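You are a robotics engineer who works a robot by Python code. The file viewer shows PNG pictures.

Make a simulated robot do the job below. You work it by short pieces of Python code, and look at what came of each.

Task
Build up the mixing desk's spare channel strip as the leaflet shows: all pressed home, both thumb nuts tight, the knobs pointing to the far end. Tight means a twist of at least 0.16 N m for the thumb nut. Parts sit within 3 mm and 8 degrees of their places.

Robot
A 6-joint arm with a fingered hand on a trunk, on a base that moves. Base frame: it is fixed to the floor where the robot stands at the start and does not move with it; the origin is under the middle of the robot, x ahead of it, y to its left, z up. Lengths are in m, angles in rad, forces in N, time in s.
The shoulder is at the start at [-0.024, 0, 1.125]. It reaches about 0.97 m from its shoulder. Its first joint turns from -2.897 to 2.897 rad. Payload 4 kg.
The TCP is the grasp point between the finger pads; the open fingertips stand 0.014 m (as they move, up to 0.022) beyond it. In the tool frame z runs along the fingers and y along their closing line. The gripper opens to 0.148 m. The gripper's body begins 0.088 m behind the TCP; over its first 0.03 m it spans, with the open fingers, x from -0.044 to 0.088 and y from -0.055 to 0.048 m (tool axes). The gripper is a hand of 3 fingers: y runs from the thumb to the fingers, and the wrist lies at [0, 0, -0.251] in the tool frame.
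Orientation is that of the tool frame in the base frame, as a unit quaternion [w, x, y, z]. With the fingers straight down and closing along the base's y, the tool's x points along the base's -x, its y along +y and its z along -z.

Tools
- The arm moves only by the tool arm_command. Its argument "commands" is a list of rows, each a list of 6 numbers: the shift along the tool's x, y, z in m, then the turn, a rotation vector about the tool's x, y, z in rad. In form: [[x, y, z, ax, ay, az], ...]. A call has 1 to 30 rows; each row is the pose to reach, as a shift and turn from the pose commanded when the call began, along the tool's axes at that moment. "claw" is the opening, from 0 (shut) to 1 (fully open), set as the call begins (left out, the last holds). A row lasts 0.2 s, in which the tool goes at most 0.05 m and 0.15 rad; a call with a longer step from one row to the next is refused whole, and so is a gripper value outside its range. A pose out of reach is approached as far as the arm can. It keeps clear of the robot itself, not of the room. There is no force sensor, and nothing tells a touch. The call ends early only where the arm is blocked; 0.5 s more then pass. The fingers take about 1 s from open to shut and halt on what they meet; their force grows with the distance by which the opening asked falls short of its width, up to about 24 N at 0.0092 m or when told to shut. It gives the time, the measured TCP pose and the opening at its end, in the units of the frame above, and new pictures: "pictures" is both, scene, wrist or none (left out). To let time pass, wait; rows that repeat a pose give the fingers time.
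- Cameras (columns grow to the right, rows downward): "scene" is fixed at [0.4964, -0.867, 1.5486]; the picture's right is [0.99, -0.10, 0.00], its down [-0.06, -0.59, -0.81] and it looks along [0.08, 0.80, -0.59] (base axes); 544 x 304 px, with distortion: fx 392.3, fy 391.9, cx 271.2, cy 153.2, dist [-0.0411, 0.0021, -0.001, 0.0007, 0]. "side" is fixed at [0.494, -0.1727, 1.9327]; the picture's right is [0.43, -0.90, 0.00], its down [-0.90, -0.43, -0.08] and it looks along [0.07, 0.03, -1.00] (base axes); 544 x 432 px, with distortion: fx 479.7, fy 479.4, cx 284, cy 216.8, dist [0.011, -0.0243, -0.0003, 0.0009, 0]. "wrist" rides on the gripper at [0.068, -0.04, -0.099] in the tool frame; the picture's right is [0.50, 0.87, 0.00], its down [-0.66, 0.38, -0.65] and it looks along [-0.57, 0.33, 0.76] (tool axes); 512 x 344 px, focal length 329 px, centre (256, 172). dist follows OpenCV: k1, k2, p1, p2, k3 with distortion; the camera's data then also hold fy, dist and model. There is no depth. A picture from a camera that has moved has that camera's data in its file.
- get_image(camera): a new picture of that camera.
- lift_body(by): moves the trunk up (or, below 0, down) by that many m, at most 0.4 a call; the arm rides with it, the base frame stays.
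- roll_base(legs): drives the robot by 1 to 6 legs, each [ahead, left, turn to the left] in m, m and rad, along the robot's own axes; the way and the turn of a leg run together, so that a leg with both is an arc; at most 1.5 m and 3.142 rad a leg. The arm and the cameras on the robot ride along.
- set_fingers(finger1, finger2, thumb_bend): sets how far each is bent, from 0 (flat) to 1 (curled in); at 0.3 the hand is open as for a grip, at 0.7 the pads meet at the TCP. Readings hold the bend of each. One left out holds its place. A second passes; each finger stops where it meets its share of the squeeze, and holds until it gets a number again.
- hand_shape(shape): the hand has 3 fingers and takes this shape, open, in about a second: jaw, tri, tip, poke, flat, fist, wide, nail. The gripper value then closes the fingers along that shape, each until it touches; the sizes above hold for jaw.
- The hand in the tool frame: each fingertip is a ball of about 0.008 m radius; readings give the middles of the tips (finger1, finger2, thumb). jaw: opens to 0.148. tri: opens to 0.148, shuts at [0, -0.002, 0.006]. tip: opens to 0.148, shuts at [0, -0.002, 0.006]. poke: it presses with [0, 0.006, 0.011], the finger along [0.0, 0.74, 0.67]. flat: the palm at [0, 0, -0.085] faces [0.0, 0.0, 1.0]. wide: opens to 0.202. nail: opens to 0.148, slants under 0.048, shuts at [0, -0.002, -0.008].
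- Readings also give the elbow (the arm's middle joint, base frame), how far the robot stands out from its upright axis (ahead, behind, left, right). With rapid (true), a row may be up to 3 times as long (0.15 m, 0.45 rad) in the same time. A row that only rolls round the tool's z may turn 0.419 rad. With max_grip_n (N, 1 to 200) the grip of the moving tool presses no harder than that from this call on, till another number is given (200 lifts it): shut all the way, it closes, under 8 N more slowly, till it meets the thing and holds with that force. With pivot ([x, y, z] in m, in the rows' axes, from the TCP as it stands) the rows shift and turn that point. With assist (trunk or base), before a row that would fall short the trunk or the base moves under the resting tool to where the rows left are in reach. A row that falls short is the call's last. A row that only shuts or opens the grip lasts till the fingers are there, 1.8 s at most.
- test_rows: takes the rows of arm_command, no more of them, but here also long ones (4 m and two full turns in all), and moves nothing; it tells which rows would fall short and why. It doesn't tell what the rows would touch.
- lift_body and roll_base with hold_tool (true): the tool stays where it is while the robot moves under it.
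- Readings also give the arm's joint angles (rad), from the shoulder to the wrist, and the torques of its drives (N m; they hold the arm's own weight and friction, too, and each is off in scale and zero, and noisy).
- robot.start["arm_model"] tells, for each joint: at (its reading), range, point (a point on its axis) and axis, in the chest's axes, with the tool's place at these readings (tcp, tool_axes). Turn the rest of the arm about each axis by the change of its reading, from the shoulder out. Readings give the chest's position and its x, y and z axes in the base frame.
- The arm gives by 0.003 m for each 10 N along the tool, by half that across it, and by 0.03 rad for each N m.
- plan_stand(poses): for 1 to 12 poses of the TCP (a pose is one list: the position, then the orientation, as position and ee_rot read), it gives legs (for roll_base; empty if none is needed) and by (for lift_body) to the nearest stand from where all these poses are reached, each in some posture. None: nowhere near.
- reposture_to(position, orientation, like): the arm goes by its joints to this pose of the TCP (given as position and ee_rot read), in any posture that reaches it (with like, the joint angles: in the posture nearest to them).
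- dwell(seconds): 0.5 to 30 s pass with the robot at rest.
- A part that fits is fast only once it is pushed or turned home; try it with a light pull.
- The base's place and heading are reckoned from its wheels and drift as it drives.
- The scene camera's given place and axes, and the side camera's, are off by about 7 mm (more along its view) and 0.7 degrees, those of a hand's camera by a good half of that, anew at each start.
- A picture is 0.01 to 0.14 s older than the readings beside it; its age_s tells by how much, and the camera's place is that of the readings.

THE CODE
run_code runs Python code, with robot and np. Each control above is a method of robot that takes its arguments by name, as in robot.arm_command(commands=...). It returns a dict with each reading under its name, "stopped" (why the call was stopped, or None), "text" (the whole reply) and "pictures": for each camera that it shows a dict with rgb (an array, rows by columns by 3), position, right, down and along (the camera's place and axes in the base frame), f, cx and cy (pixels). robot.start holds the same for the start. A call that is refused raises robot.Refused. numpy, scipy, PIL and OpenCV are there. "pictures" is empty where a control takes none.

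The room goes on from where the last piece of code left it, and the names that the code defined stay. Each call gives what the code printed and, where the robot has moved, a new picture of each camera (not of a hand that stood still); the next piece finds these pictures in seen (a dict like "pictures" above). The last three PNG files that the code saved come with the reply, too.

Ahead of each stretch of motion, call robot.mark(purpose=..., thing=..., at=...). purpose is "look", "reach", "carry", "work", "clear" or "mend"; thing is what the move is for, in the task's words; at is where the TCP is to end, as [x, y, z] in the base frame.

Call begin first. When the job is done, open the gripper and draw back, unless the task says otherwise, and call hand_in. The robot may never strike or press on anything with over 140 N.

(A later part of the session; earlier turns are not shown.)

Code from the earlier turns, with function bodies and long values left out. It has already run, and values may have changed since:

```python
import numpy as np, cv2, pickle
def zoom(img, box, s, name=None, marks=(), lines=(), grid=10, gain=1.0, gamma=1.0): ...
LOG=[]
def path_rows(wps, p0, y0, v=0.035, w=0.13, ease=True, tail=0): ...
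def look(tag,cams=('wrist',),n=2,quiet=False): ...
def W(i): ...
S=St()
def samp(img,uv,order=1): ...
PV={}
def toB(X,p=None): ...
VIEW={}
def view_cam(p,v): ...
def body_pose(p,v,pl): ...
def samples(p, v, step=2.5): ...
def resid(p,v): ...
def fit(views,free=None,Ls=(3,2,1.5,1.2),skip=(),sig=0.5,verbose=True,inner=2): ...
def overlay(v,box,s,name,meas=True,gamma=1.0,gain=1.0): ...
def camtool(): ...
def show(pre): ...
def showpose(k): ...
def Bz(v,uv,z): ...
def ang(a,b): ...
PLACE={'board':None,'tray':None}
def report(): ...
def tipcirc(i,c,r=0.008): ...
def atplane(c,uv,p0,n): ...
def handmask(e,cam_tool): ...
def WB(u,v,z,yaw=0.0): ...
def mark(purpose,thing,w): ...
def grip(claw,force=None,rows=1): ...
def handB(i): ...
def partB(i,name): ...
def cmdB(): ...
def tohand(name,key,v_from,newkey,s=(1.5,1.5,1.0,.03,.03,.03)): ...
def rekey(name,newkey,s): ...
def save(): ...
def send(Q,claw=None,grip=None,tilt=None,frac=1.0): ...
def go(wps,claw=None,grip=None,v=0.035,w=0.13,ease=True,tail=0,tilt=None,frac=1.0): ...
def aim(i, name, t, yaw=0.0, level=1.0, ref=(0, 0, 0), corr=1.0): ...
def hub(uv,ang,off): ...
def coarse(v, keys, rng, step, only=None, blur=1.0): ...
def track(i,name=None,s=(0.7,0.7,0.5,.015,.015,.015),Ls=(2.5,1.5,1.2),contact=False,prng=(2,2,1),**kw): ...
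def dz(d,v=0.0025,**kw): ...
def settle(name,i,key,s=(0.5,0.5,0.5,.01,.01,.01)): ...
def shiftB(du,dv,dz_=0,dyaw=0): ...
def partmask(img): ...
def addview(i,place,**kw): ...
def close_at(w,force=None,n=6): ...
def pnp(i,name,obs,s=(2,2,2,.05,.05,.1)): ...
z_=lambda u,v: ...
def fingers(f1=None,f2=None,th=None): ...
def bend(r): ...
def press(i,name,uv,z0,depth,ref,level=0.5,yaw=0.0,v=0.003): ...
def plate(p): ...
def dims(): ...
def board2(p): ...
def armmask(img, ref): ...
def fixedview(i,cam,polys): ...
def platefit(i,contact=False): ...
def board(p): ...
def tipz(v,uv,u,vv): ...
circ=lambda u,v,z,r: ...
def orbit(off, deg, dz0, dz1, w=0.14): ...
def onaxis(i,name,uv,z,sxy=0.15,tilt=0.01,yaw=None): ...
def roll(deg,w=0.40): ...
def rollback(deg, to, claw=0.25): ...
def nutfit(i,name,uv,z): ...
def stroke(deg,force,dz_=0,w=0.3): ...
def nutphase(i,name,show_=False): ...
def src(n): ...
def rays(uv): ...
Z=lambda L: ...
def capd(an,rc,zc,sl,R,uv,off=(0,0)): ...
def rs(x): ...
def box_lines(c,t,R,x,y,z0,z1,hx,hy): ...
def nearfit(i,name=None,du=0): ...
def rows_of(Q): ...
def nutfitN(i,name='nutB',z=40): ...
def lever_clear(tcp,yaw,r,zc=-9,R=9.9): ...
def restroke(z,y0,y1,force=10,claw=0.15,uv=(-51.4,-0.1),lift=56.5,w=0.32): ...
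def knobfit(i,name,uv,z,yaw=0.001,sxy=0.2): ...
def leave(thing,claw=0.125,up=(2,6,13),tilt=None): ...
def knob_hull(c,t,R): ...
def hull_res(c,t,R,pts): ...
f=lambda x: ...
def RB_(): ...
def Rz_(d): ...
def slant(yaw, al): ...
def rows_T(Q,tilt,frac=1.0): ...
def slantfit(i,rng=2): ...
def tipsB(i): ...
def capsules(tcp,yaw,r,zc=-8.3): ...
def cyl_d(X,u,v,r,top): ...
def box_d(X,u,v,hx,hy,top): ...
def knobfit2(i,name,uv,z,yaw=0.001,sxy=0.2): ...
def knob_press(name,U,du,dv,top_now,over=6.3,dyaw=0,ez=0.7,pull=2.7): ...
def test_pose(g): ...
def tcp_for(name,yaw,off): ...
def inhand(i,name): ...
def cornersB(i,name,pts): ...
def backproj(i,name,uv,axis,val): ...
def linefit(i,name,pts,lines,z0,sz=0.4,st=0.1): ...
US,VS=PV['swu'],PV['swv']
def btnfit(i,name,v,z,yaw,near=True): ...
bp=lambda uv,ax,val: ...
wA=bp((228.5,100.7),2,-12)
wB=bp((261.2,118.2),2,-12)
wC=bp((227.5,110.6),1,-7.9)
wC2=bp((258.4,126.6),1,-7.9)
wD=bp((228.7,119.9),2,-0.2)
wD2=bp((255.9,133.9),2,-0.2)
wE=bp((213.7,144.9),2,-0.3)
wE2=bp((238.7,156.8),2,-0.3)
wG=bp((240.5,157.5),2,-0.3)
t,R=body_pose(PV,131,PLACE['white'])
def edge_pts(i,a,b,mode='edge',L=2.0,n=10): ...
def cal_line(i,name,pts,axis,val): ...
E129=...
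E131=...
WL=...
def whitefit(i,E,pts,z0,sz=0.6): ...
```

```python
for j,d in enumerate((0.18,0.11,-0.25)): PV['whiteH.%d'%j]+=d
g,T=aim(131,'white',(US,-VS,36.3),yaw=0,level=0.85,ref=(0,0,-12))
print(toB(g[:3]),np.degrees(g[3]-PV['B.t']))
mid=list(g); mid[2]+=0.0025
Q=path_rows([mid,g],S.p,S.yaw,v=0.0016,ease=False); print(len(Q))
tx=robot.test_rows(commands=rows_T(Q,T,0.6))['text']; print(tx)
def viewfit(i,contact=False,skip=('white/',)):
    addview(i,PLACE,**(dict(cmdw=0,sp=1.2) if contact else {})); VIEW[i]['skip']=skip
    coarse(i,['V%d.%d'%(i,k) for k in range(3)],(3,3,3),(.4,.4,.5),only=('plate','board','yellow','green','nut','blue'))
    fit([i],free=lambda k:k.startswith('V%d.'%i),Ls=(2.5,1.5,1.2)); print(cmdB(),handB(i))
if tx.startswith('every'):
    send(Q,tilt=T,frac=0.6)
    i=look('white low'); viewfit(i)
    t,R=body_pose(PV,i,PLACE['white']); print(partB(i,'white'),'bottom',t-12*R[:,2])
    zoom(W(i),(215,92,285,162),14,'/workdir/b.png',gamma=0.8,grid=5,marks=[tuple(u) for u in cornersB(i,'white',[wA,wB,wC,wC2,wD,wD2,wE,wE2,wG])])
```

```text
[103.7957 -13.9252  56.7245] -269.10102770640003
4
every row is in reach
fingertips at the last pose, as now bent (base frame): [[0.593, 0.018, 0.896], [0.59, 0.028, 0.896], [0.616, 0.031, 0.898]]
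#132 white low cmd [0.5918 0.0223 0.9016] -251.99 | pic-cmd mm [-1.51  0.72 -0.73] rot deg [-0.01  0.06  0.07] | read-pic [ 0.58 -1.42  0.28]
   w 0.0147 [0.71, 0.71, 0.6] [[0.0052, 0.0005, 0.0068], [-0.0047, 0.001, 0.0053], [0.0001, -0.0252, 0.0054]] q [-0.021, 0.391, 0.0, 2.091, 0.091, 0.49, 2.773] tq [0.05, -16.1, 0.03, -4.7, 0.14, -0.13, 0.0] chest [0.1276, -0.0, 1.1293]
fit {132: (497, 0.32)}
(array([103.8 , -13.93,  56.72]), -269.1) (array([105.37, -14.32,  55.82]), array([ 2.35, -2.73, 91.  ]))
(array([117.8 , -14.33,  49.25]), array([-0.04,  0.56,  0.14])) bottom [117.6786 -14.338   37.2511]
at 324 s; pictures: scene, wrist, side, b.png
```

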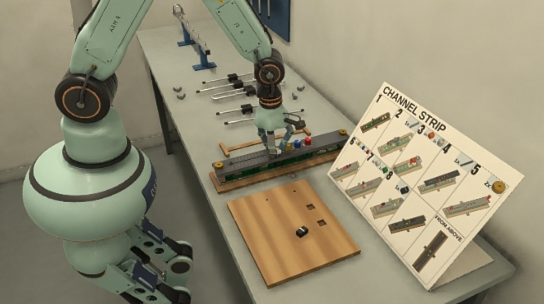

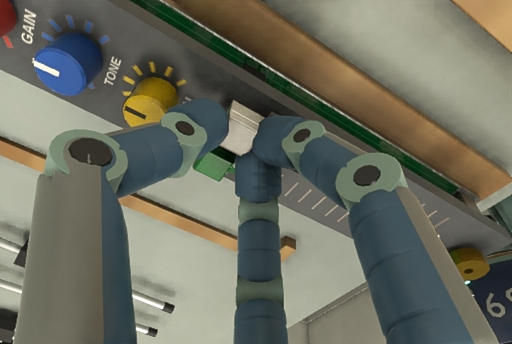

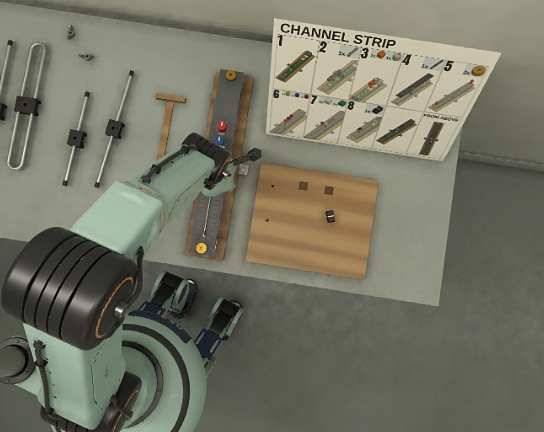

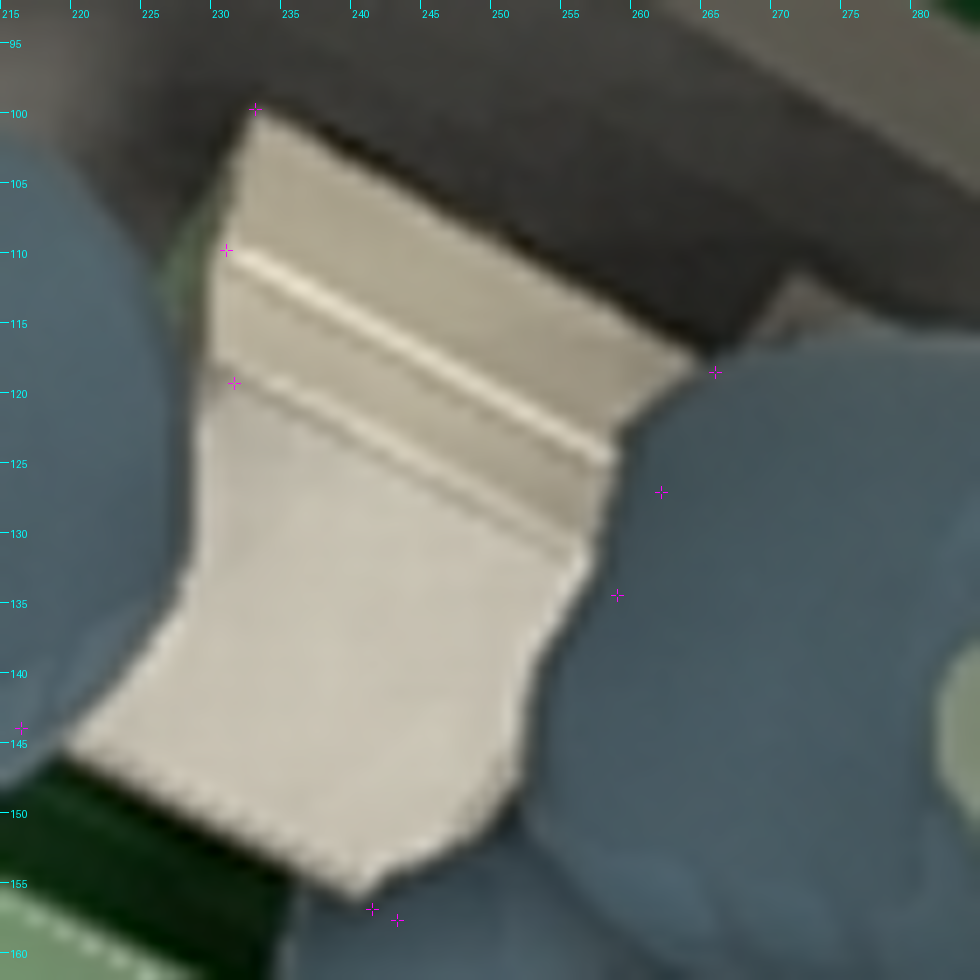

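```python
go([shiftB(-0.8,1.3,-1.6)],v=0.002,ease=False)
i=look('white low 2'); viewfit(i)
t,R=body_pose(PV,i,PLACE['white']); print(partB(i,'white'),'bottom',t-12*R[:,2])
overlay(i,(20,0,400,260),4,'/workdir/a.png',gamma=0.7)
```

```text
#133 white low 2 cmd [0.5907 0.0233 0.9   ] -251.99 | pic-cmd mm [-0.3   1.01 -0.44] rot deg [-0.1   0.05  0.01] | read-pic [ 0.52  0.19 -0.01]
   w 0.0147 [0.71, 0.71, 0.6] [[0.0052, 0.0005, 0.0068], [-0.0047, 0.001, 0.0053], [0.0001, -0.0252, 0.0054]] q [-0.024, 0.391, 0.0, 2.096, 0.089, 0.485, 2.779] tq [-0.11, -16.37, 0.06, -4.32, 0.02, -0.14, 0.04] chest [0.1275, 0.0001, 1.1293]
fit {133: (495, 0.31)}
(array([103.  , -12.63,  55.12]), -269.1) (array([104.55, -12.51,  54.34]), array([ 2.29, -2.73, 90.98]))
(array([116.97, -12.54,  47.77]), array([-0.09,  0.56,  0.12])) bottom [116.8563 -12.557   35.7732]
at 325 s; pictures: scene, wrist, side, a.png
```

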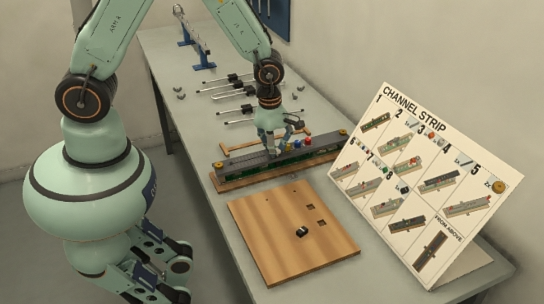

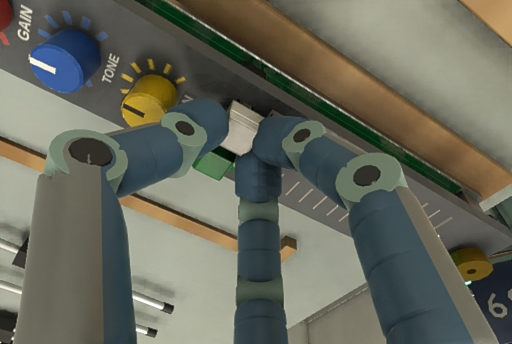

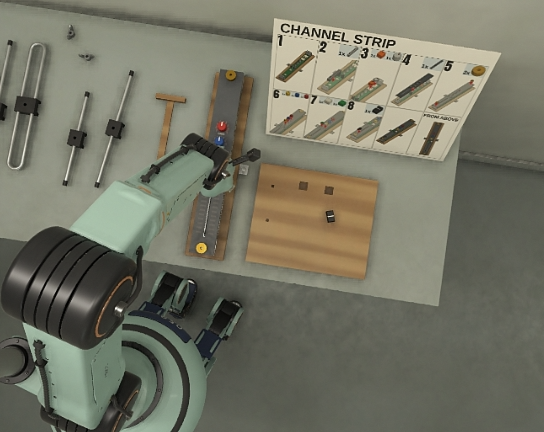

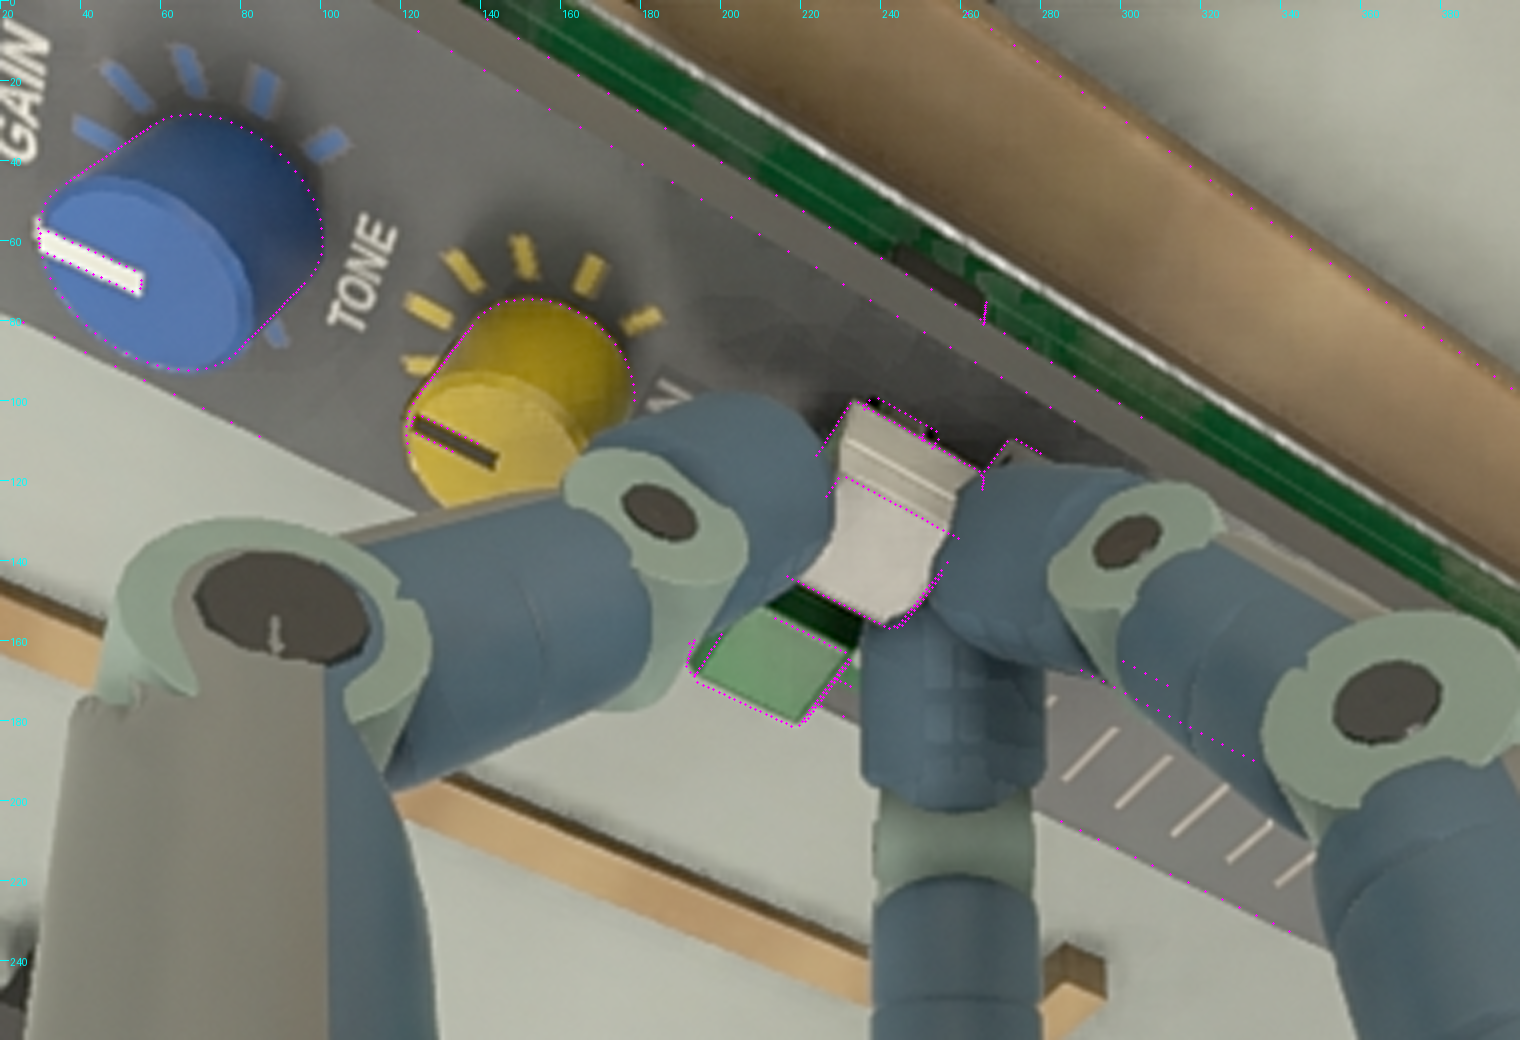

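```python
mark('work','white button',shiftB(0,-0.15,-13))
go([shiftB(0,-0.15,-5.8)],v=0.002,ease=False)
i=look('white in'); viewfit(i,True)
d=handB(i)[0][2]-cmdB()[0][2]; print('z err',d)
zoom(W(i),(215,92,285,162),10,'/workdir/a.png',gamma=0.8,grid=5,marks=[tuple(u) for u in cornersB(i,'white',[wA,wB,wC,wC2,wD,wD2,wE,wE2,wG])])
if d<0.5:
    go([shiftB(0,0,-7.3)],v=0.0018,ease=False)
    i=look('white pressed'); viewfit(i,True)
    zoom(W(i),(215,92,285,162),10,'/workdir/b.png',gamma=0.8,grid=5,marks=[tuple(u) for u in cornersB(i,'white',[wA,wB,wC,wC2,wD,wD2,wE,wE2,wG])])
    btnfit(i,'white',-VS,40.3,0.01)
```

```text
#134 white in cmd [0.5907 0.0232 0.8942] -251.99 | pic-cmd mm [-0.6   0.72  3.16] rot deg [ 0.03 -0.3   0.08] | read-pic [ 0.77  1.92 -0.11]
   w 0.0148 [0.71, 0.71, 0.6] [[0.0038, 0.0004, 0.0061], [-0.0047, 0.001, 0.0053], [0.0001, -0.0252, 0.0054]] q [-0.024, 0.396, 0.0, 2.1, 0.094, 0.475, 2.772] tq [1.38, -11.77, 0.33, -2.42, -0.22, -0.14, 0.06] chest [0.1262, 0.0016, 1.1294]
fit {134: (495, 0.31)}
(array([103.  , -12.78,  49.32]), -269.1) (array([104.71, -12.25,  52.6 ]), array([ 2.1 , -2.97, 91.04]))
z err 3.280000000000001
at 325 s; pictures: scene, wrist, side, a.png
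```

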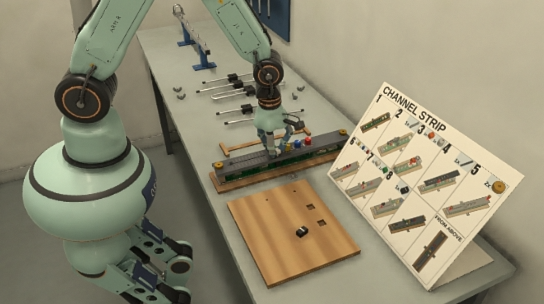

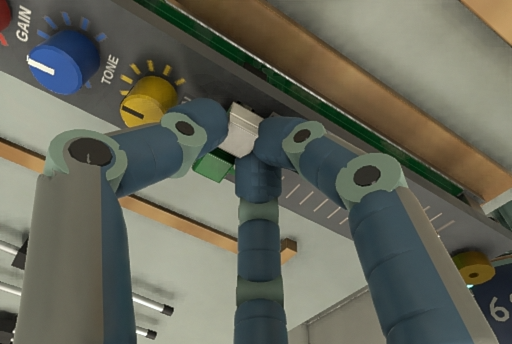

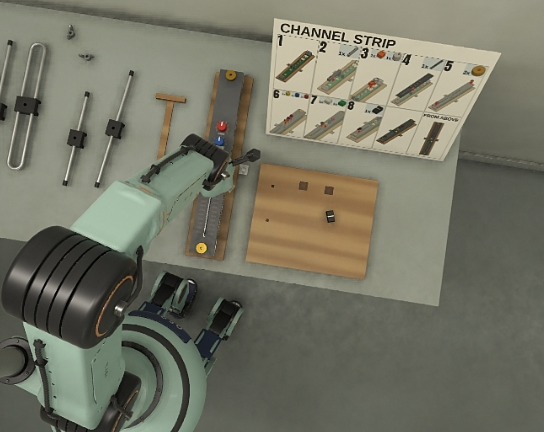

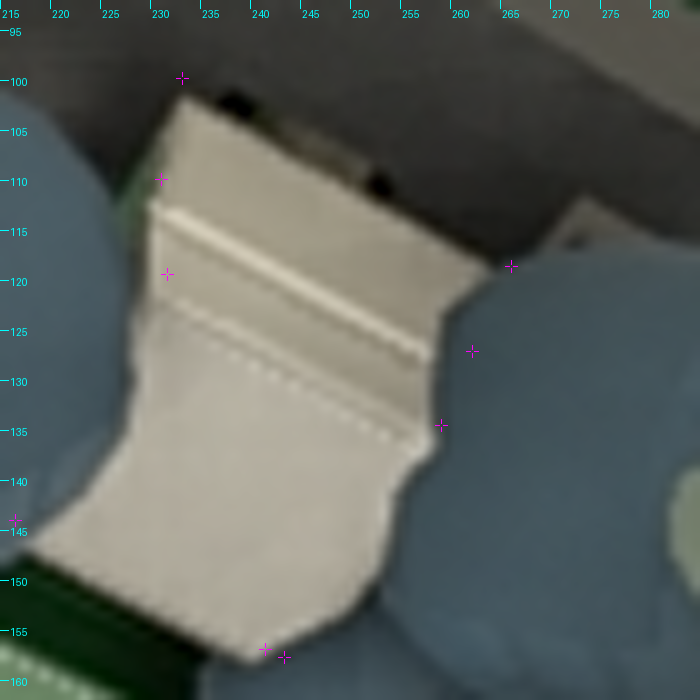

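```python
i=134
rekey('white','white_134',(1,1,1,.1,.1,.1)); VIEW[i]['place']['white']=PLACE['white']
E134=dict(bot=edge_pts(i,(241,105.5),(261,117),L=1.2),ridge=edge_pts(i,(232.5,113.6),(256,126.5),'line'),far=edge_pts(i,(220,148.2),(233,155.2),n=6),vert=edge_pts(i,(229.9,114.5),(229.8,119),n=3))
for k in E134: print(k,round(np.polyfit(E134[k][:,0],E134[k][:,1],1)[0],3),E134[k][[0,-1]].round(1).tolist())
whitefit(i,E134,[(wA,(233.2,101.4)),(wC,(230.4,112.4))],-6.0,0.6)
c=view_cam(PV,i)
st=box_lines(c,np.array([US,-VS,0]),np.eye(3),0,0,26,32.5,2.51,2.51)+box_lines(c,np.array([US,-VS,0]),np.eye(3),0,0,34.5,34.56,1.94,1.94)
zoom(W(i),(220,90,280,150),16,'/workdir/a.png',gamma=0.6,grid=5,lines=st,marks=[tuple(u) for u in cornersB(i,'white',[wA,wB,wC,wC2,wD,wD2,wE,wE2,wG])])
c=view_cam(PV,131)
st=box_lines(c,np.array([US,-VS,0]),np.eye(3),0,0,26,32.5,2.51,2.51)
zoom(W(131),(225,88,275,128),20,'/workdir/b.png',gamma=0.5,grid=5,lines=st)
```

```text
bot 0.556 [[240.9, 105.7], [260.9, 117.1]]
ridge 0.542 [[232.5, 113.7], [256.1, 126.4]]
far 0.516 [[220.0, 148.2], [233.1, 154.9]]
vert -58.81 [[230.0, 114.5], [229.9, 119.0]]
res [-0.2 -0.1  0.4  0.2  0.3  0.2  0.1 -0.2 -0.1  0.1 -0.2 -0.3 -0.2 -0.1  0.1  0.3  0.4  0.1  0.3]
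white_134 [ -0.46 -12.19  -5.24] [  2.11   5.31 -91.51] sd [0.26 0.16 0.44] [0.94 0.77 0.83]
(array([117.16, -12.33,  47.99]), array([-3.24, -0.94, -0.56])) bottom [117.36 -13.01  36.01]
at 325 s; pictures: a.png, b.png
```

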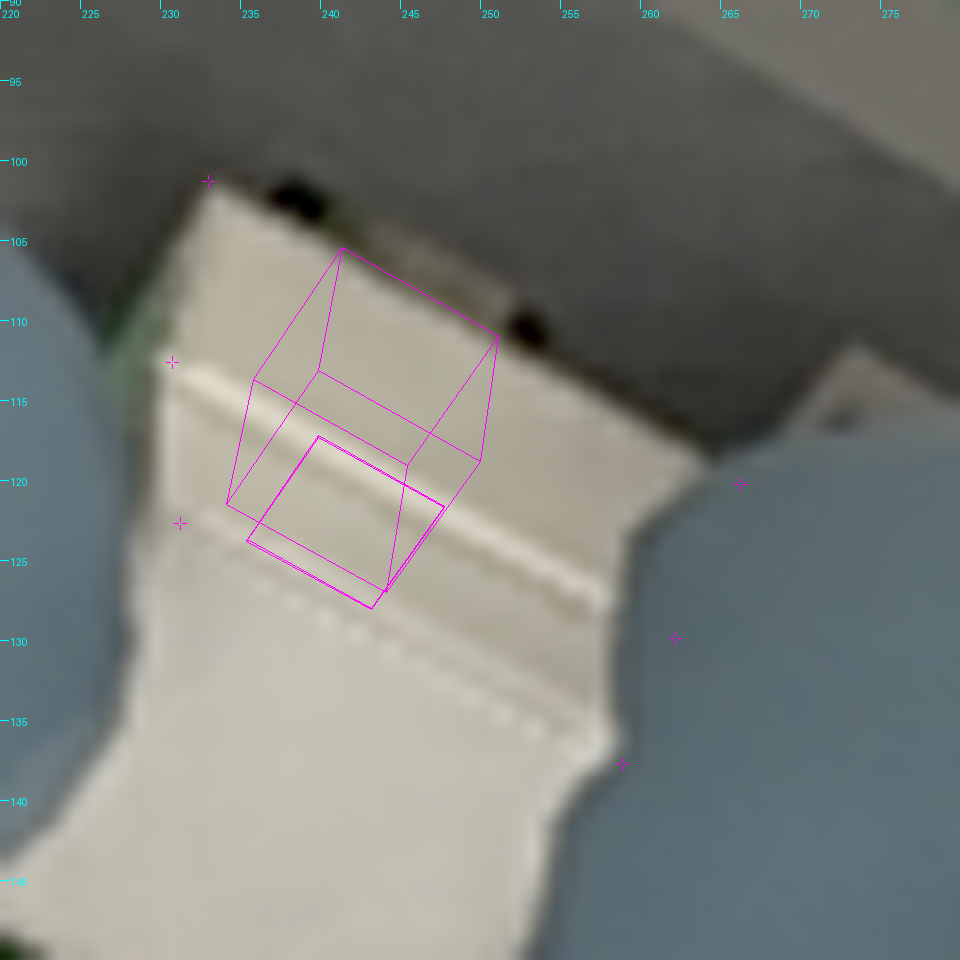

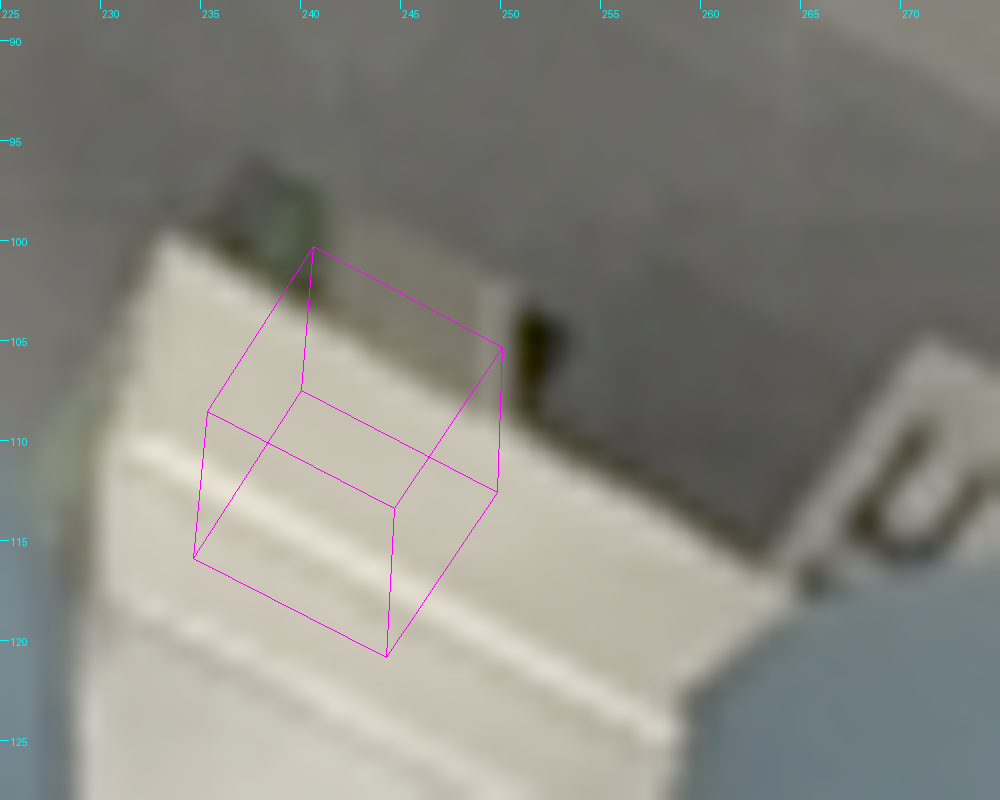

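```python
mark('mend','white button',shiftB(0,-1.3,6))
go([shiftB(0,0,5.2),shiftB(0.1,-1.2,5.8)],v=0.003,ease=False)
i=look('white low 3'); viewfit(i)
rekey('white','white_%d'%i,(1,1,1,.1,.1,.1)); VIEW[i]['place']['white']=PLACE['white']
zoom(W(i),(215,92,285,162),14,'/workdir/a.png',gamma=0.8,grid=5,marks=[tuple(u) for u in cornersB(i,'white',[wA,wB,wC,wC2,wD,wD2,wE,wE2,wG])])
```

```text
#135 white low 3 cmd [0.5912 0.022  0.9   ] -251.99 | pic-cmd mm [-0.96  0.32  0.72] rot deg [-0.07 -0.03  0.01] | read-pic [ 1.28  0.64 -0.97]
   w 0.0145 [0.71, 0.71, 0.6] [[0.0049, 0.0019, 0.0055], [-0.0047, 0.001, 0.0053], [0.0001, -0.0252, 0.0054]] q [-0.021, 0.391, 0.0, 2.094, 0.093, 0.487, 2.772] tq [-0.76, -16.27, 0.12, -4.61, -0.04, 0.0, 0.05] chest [0.1274, -0.0003, 1.1302]
fit {135: (494, 0.32)}
(array([103.1 , -13.98,  55.12]), -269.1) (array([104.62, -14.25,  54.26]), array([ 2.36, -2.76, 91.01]))
at 326 s; pictures: scene, wrist, side, a.png
```

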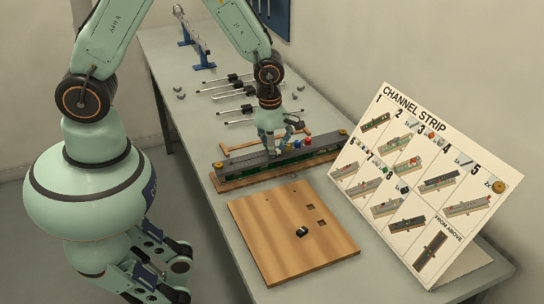

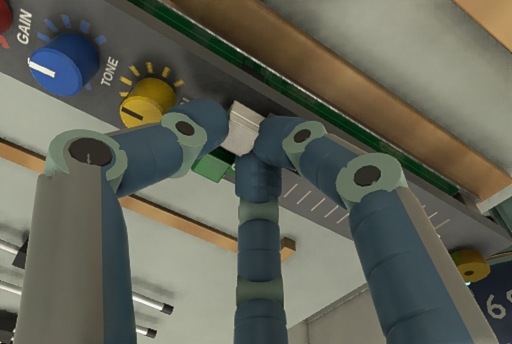

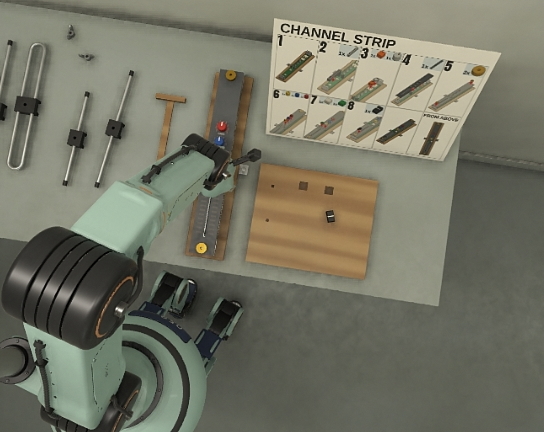

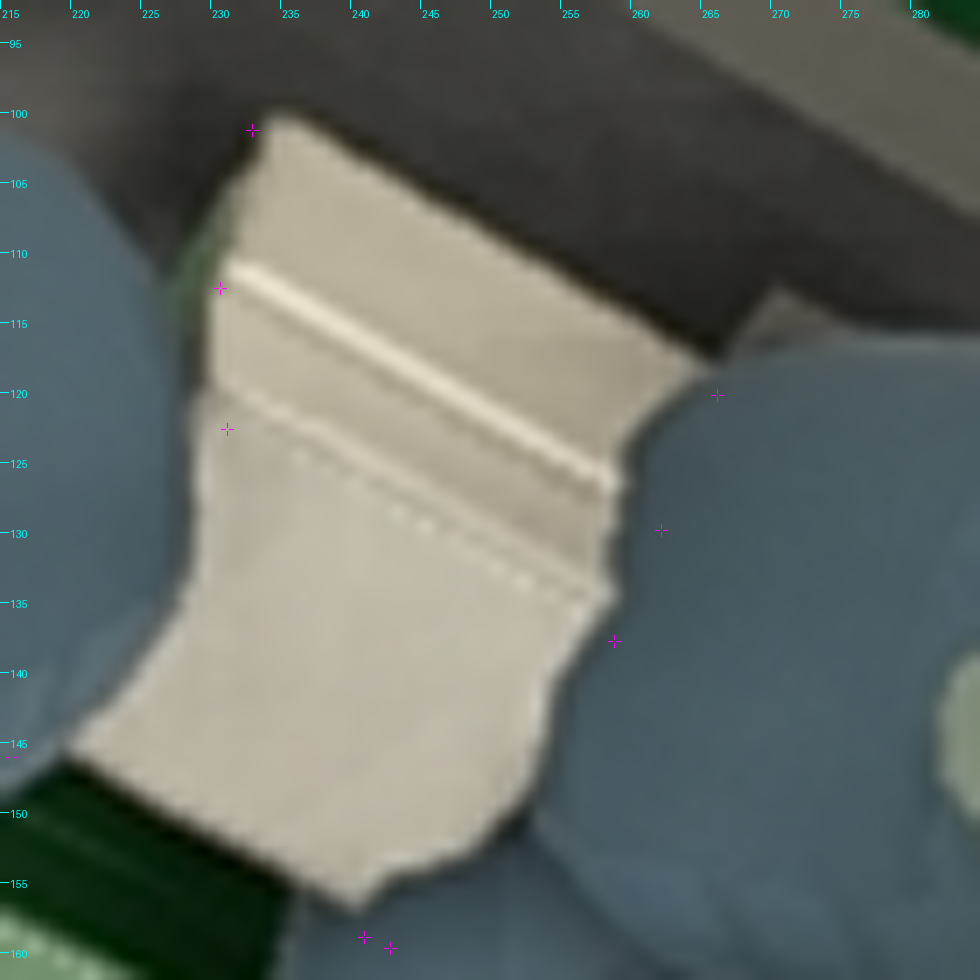

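```python
E135=dict(bot=edge_pts(i,(238,101.5),(262,116),L=1.5),ridge=edge_pts(i,(233.5,112.1),(256,124.8),'line'),far=edge_pts(i,(222,147),(234,153.8),n=6),vert=edge_pts(i,(229.9,113),(229.8,118),n=3))
for k in E135: print(k,round(np.polyfit(E135[k][:,0],E135[k][:,1],1)[0],3),E135[k][[0,-1]].round(1).tolist())
for z0 in (-7.0,-7.8,-7.4):
    whitefit(i,E135,[(wA,(234.3,99.5)),(wC,(231.2,110.8))],z0,0.05)
```

```text
bot 0.588 [[237.9, 101.7], [262.0, 116.0]]
ridge 0.574 [[233.5, 112.0], [256.0, 124.9]]
far 0.539 [[222.1, 146.9], [234.2, 153.5]]
vert -26.364 [[230.1, 113.0], [230.0, 118.0]]
res [-0.2  0.   0.1 -0.1  0.4  0.3  0.4 -0.   0.   0.1 -0.4 -0.6 -0.3 -0.3 -0.1  0.3  0.1  0.2  0.4]
white_135 [ -0.18 -12.23  -6.99] [  3.52   6.62 -92.33] sd [0.07 0.13 0.05] [0.91 0.78 0.8 ]
(array([117.17, -13.94,  47.87]), array([-4.33,  0.64, -1.24])) bottom [117.04 -14.85  35.91]
res [-0.2  0.1  0.1 -0.1  0.5  0.4  0.5 -0.   0.1  0.2 -0.6 -0.7 -0.5 -0.3 -0.1  0.3  0.1  0.2  0.4]
white_135 [  0.27 -12.09  -7.79] [  3.49   6.55 -92.53] sd [0.07 0.13 0.05] [0.91 0.78 0.8 ]
(array([117.06, -13.46,  47.09]), array([-4.25,  0.6 , -1.44])) bottom [116.93 -14.35  35.12]
res [-0.2  0.1  0.1 -0.1  0.4  0.4  0.5 -0.   0.1  0.1 -0.5 -0.6 -0.4 -0.3 -0.1  0.3  0.1  0.2  0.4]
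white_135 [  0.05 -12.16  -7.39] [  3.5    6.58 -92.43] sd [0.07 0.13 0.05] [0.91 0.78 0.8 ]
(array([117.11, -13.7 ,  47.48]), array([-4.29,  0.62, -1.34])) bottom [116.98 -14.6   35.52]
at 326 s; pictures: none, as the robot has not moved
```

```python
g,T=aim(135,'white',(US,-VS-0.25,35.6),yaw=-0.3,level=0.85,ref=(0,0,-12))
print(toB(g[:3]),np.degrees(g[3]-PV['B.t']))
mid=list((np.array(g)+np.array(list(S.p)+[S.yaw]))/2); mid[2]+=0.0006
send(np.array([mid,g,g]),tilt=T,frac=0.66)
i=look('white low 4'); viewfit(i)
t,R=body_pose(PV,i,PLACE['white']); print(partB(i,'white'),'bottom',t-12*R[:,2])
zoom(W(i),(215,92,285,162),14,'/workdir/a.png',gamma=0.8,grid=5,marks=[tuple(u) for u in cornersB(i,'white',[wA,wB,wC,wC2,wD,wD2,wE,wE2,wG])])
```

```text
[102.8135 -13.9916  55.0813] -268.09044060146323
#136 white low 4 cmd [0.5909 0.0219 0.8999] -250.98 | pic-cmd mm [-1.33  0.35 -0.85] rot deg [-0.09 -0.03 -0.18] | read-pic [1.72 0.81 1.04]
   w 0.0145 [0.71, 0.71, 0.6] [[0.0049, 0.0019, 0.0055], [-0.0047, 0.001, 0.0053], [0.0001, -0.0252, 0.0054]] q [0.017, 0.396, 0.0, 2.087, 0.234, 0.51, 2.597] tq [-0.32, -16.75, 0.33, -4.78, -0.01, 0.01, 0.01] chest [0.1274, -0.0002, 1.1302]
fit {136: (470, 0.24)}
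(array([102.81, -13.99,  55.08]), -268.09) (array([104.48, -14.49,  54.54]), array([ 5.94, -3.29, 91.9 ]))
(array([117.03, -13.35,  47.94]), array([-0.76, -0.01, -0.51])) bottom [117.0364 -13.5091  35.9455]
at 327 s; pictures: scene, wrist, side, a.png
```

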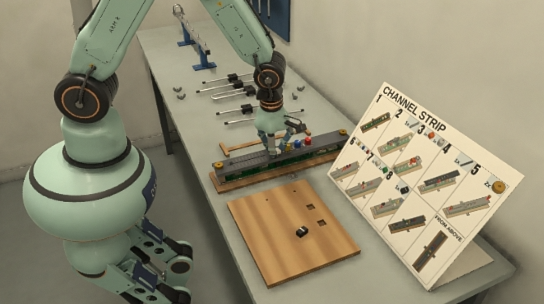

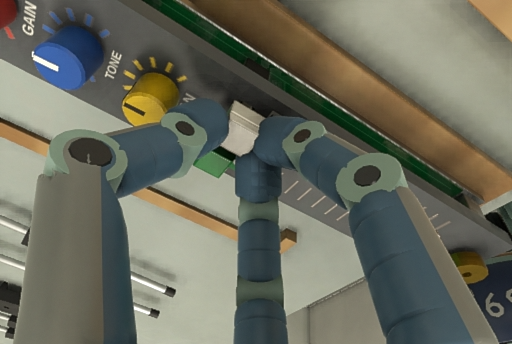

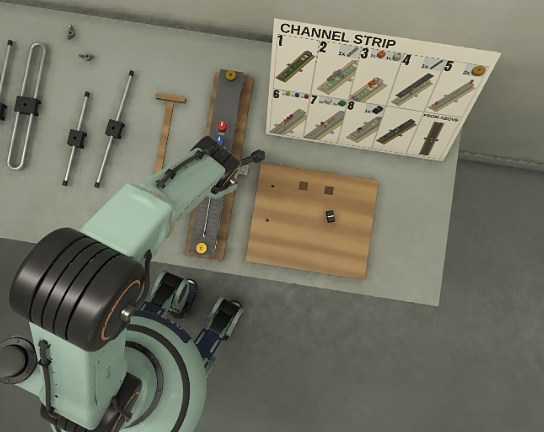

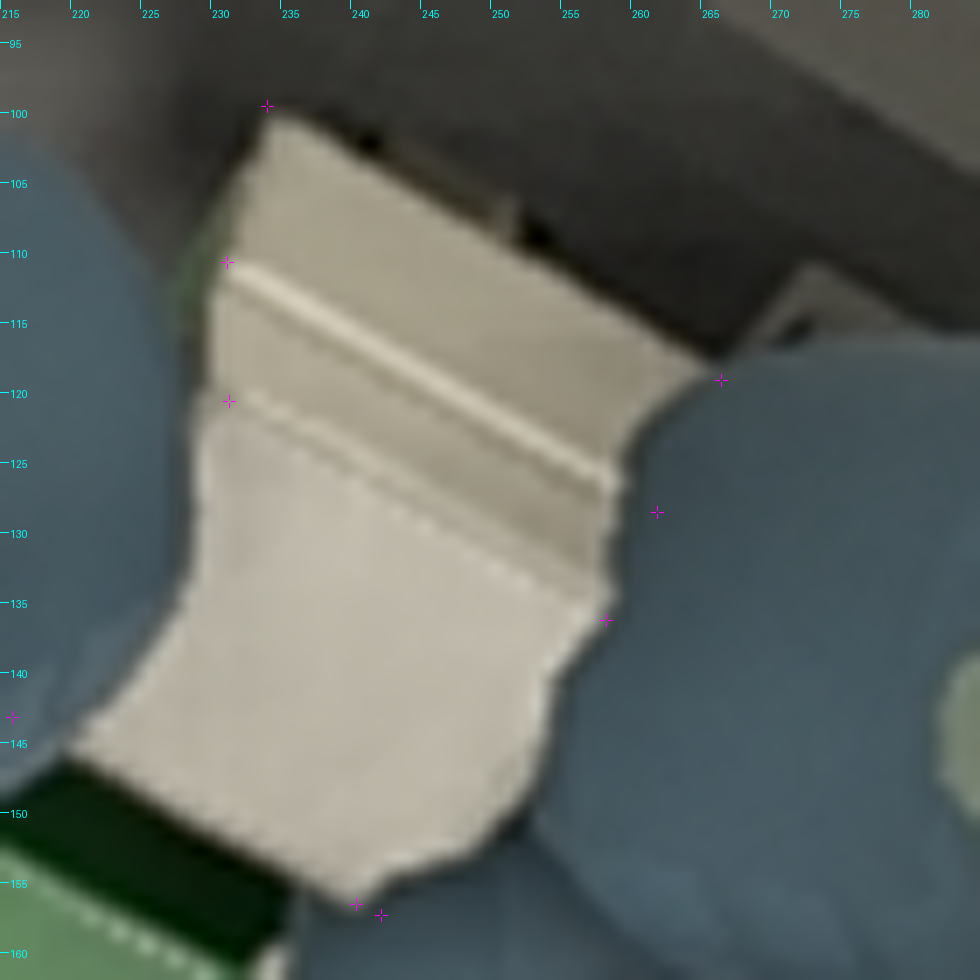

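```python
import inspect
print(len(LOG), cmdB())
```

```text
## WB (u, v, z, yaw=0.0) None
## cmdB () None
## mark (purpose, thing, w) None
## go (wps, claw=None, grip=None, v=0.035, w=0.13, ease=True, tail=0, tilt=None, frac=1.0) None
## send (Q, claw=None, grip=None, tilt=None, frac=1.0) None
## path_rows (wps, p0, y0, v=0.035, w=0.13, ease=True, tail=0) None
## dz (d, v=0.0025, **kw) None
## look (tag, cams=('wrist',), n=2, quiet=False) None
## aim (i, name, t, yaw=0.0, level=1.0, ref=(0, 0, 0), corr=1.0) None
## handB (i) None
## partB (i, name) None
## track (i, name=None, s=(0.7, 0.7, 0.5, 0.015, 0.015, 0.015), Ls=(2.5, 1.5, 1.2), contact=False, prng=(2, 2, 1), **kw) None
## overlay (v, box, s, name, meas=True, gamma=1.0, gain=1.0) None
## zoom (img, box, s, name=None, marks=(), lines=(), grid=10, gain=1.0, gamma=1.0) None
137 (array([102.81, -13.99,  55.08]), -268.09)
at 327 s; pictures: none, as the robot has not moved
```

```python
i=136
print(W(i).size if hasattr(W(i),'size') else None, type(W(i)))
overlay(i,(176,110,356,260),6,'a.png',gamma=0.8)
zoom(W(i),(176,110,356,260),6,'b.png',gamma=0.8)
zoom(W(i),(0,0,512,344),2,'c.png',grid=50)
print(partB(i,'white'),handB(i))
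t,R=body_pose(PV,i,VIEW[i]['place']['white']); print((t-12*R[:,2]).round(2))
```

```text
528384 <class 'numpy.ndarray'>
(array([117.03, -13.35,  47.94]), array([-0.76, -0.01, -0.51])) (array([104.48, -14.49,  54.54]), array([ 5.94, -3.29, 91.9 ]))
[117.04 -13.51  35.95]
at 327 s; pictures: a.png, b.png, c.png
```

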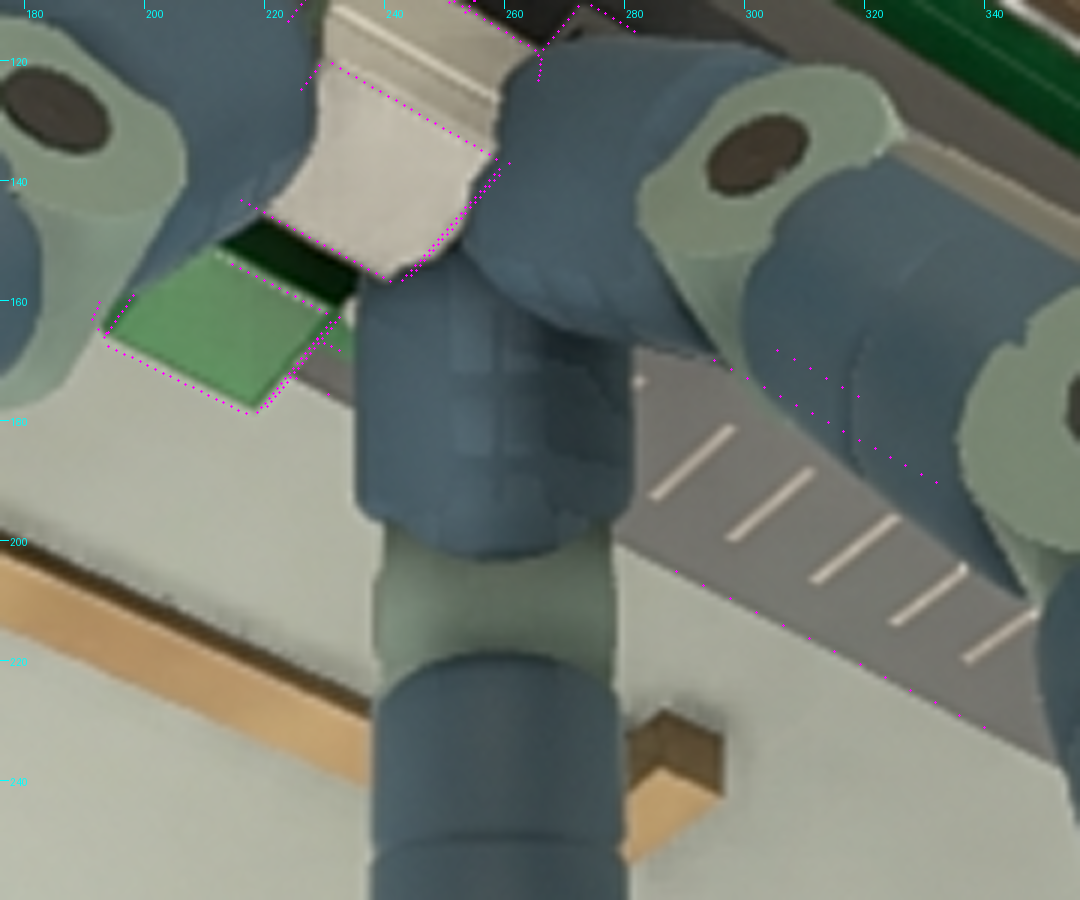

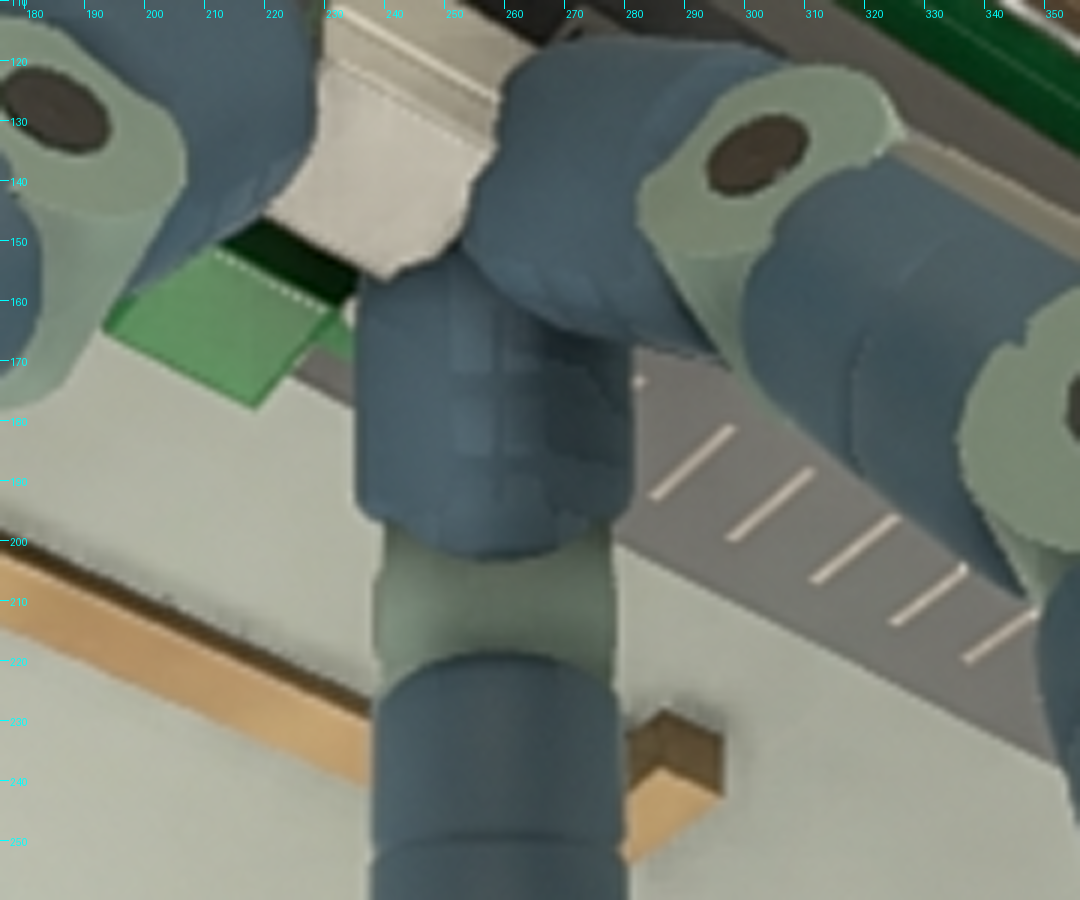

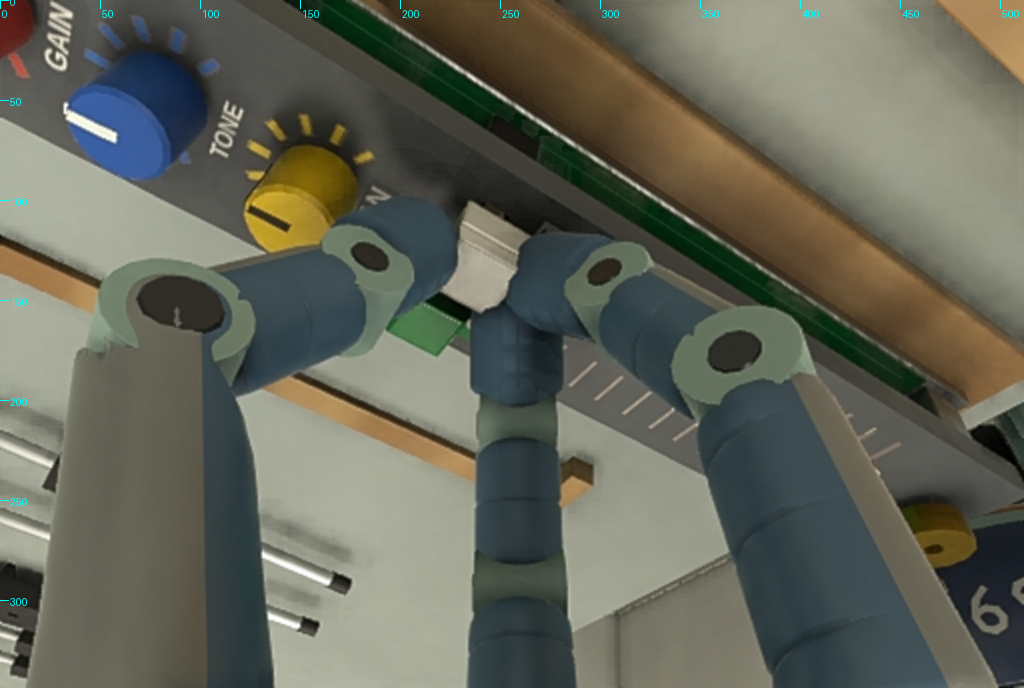

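```python
a=shiftB(-0.15,0.25,-0.6); b=shiftB(-0.15,0.25,-5.5)
mark('carry','white button',b)
go([a,b],v=0.002,ease=False)
i=look('white_in2'); viewfit(i,True)
print(S.r['text'][:600])
zoom(W(i),(176,80,356,230),6,'b.png',gamma=0.8)
```

```text
#137 white_in2 cmd [0.5907 0.0221 0.8944] -250.98 | pic-cmd mm [-0.17  0.19 -0.07] rot deg [-0.1  -0.15 -0.32] | read-pic [-0.72 -0.83  0.96]
   w 0.0145 [0.71, 0.71, 0.6] [[0.0049, 0.0019, 0.0055], [-0.0047, 0.001, 0.0053], [0.0001, -0.0252, 0.0054]] q [0.017, 0.41, 0.0, 2.091, 0.241, 0.494, 2.592] tq [0.16, -16.08, -0.02, -3.87, 0.09, 0.1, 0.04] chest [0.1276, -0.0002, 1.1302]
fit {137: (459, 0.32)}
(array([102.66, -13.74,  49.58]), -268.09) (array([104.49, -14.21,  49.14]), array([ 5.97, -3.38, 91.82]))
clock: 327.9
position: [0.5898, 0.0215, 0.8953]
ee_rot: [-0.053, 0.811, -0.582, -0.02]
width: 0.0145
shape: jaw
bend: [0.71, 0.71, 0.6]
fingertips: [[0.0049, 0.0019, 0.0055], [-0.0047, 0.001, 0.0053], [0.0001, -0.0252, 0.0054]]
joint angles: [0.017, 0.41, 0.0, 2.091, 0.241, 0.494, 2.592]
joint torques: [0.16, -16.08, -0.02, -3.87, 0.09, 0.1, 0.04]
elbow: [0.3812, -0.002, 1.4253]
joints allow a turn about the tool's z of: [0.349, -5.585]
trunk travel left (down, up): [-0.275, 0.042]
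robot x, y, heading: [0.1824, 0.0045, 0.005]
stands out: [0.491, 0.278, 0.343, 0.26]
chest position: [0.1276, -0.
at 328 s; pictures: scene, wrist, side, b.png
```

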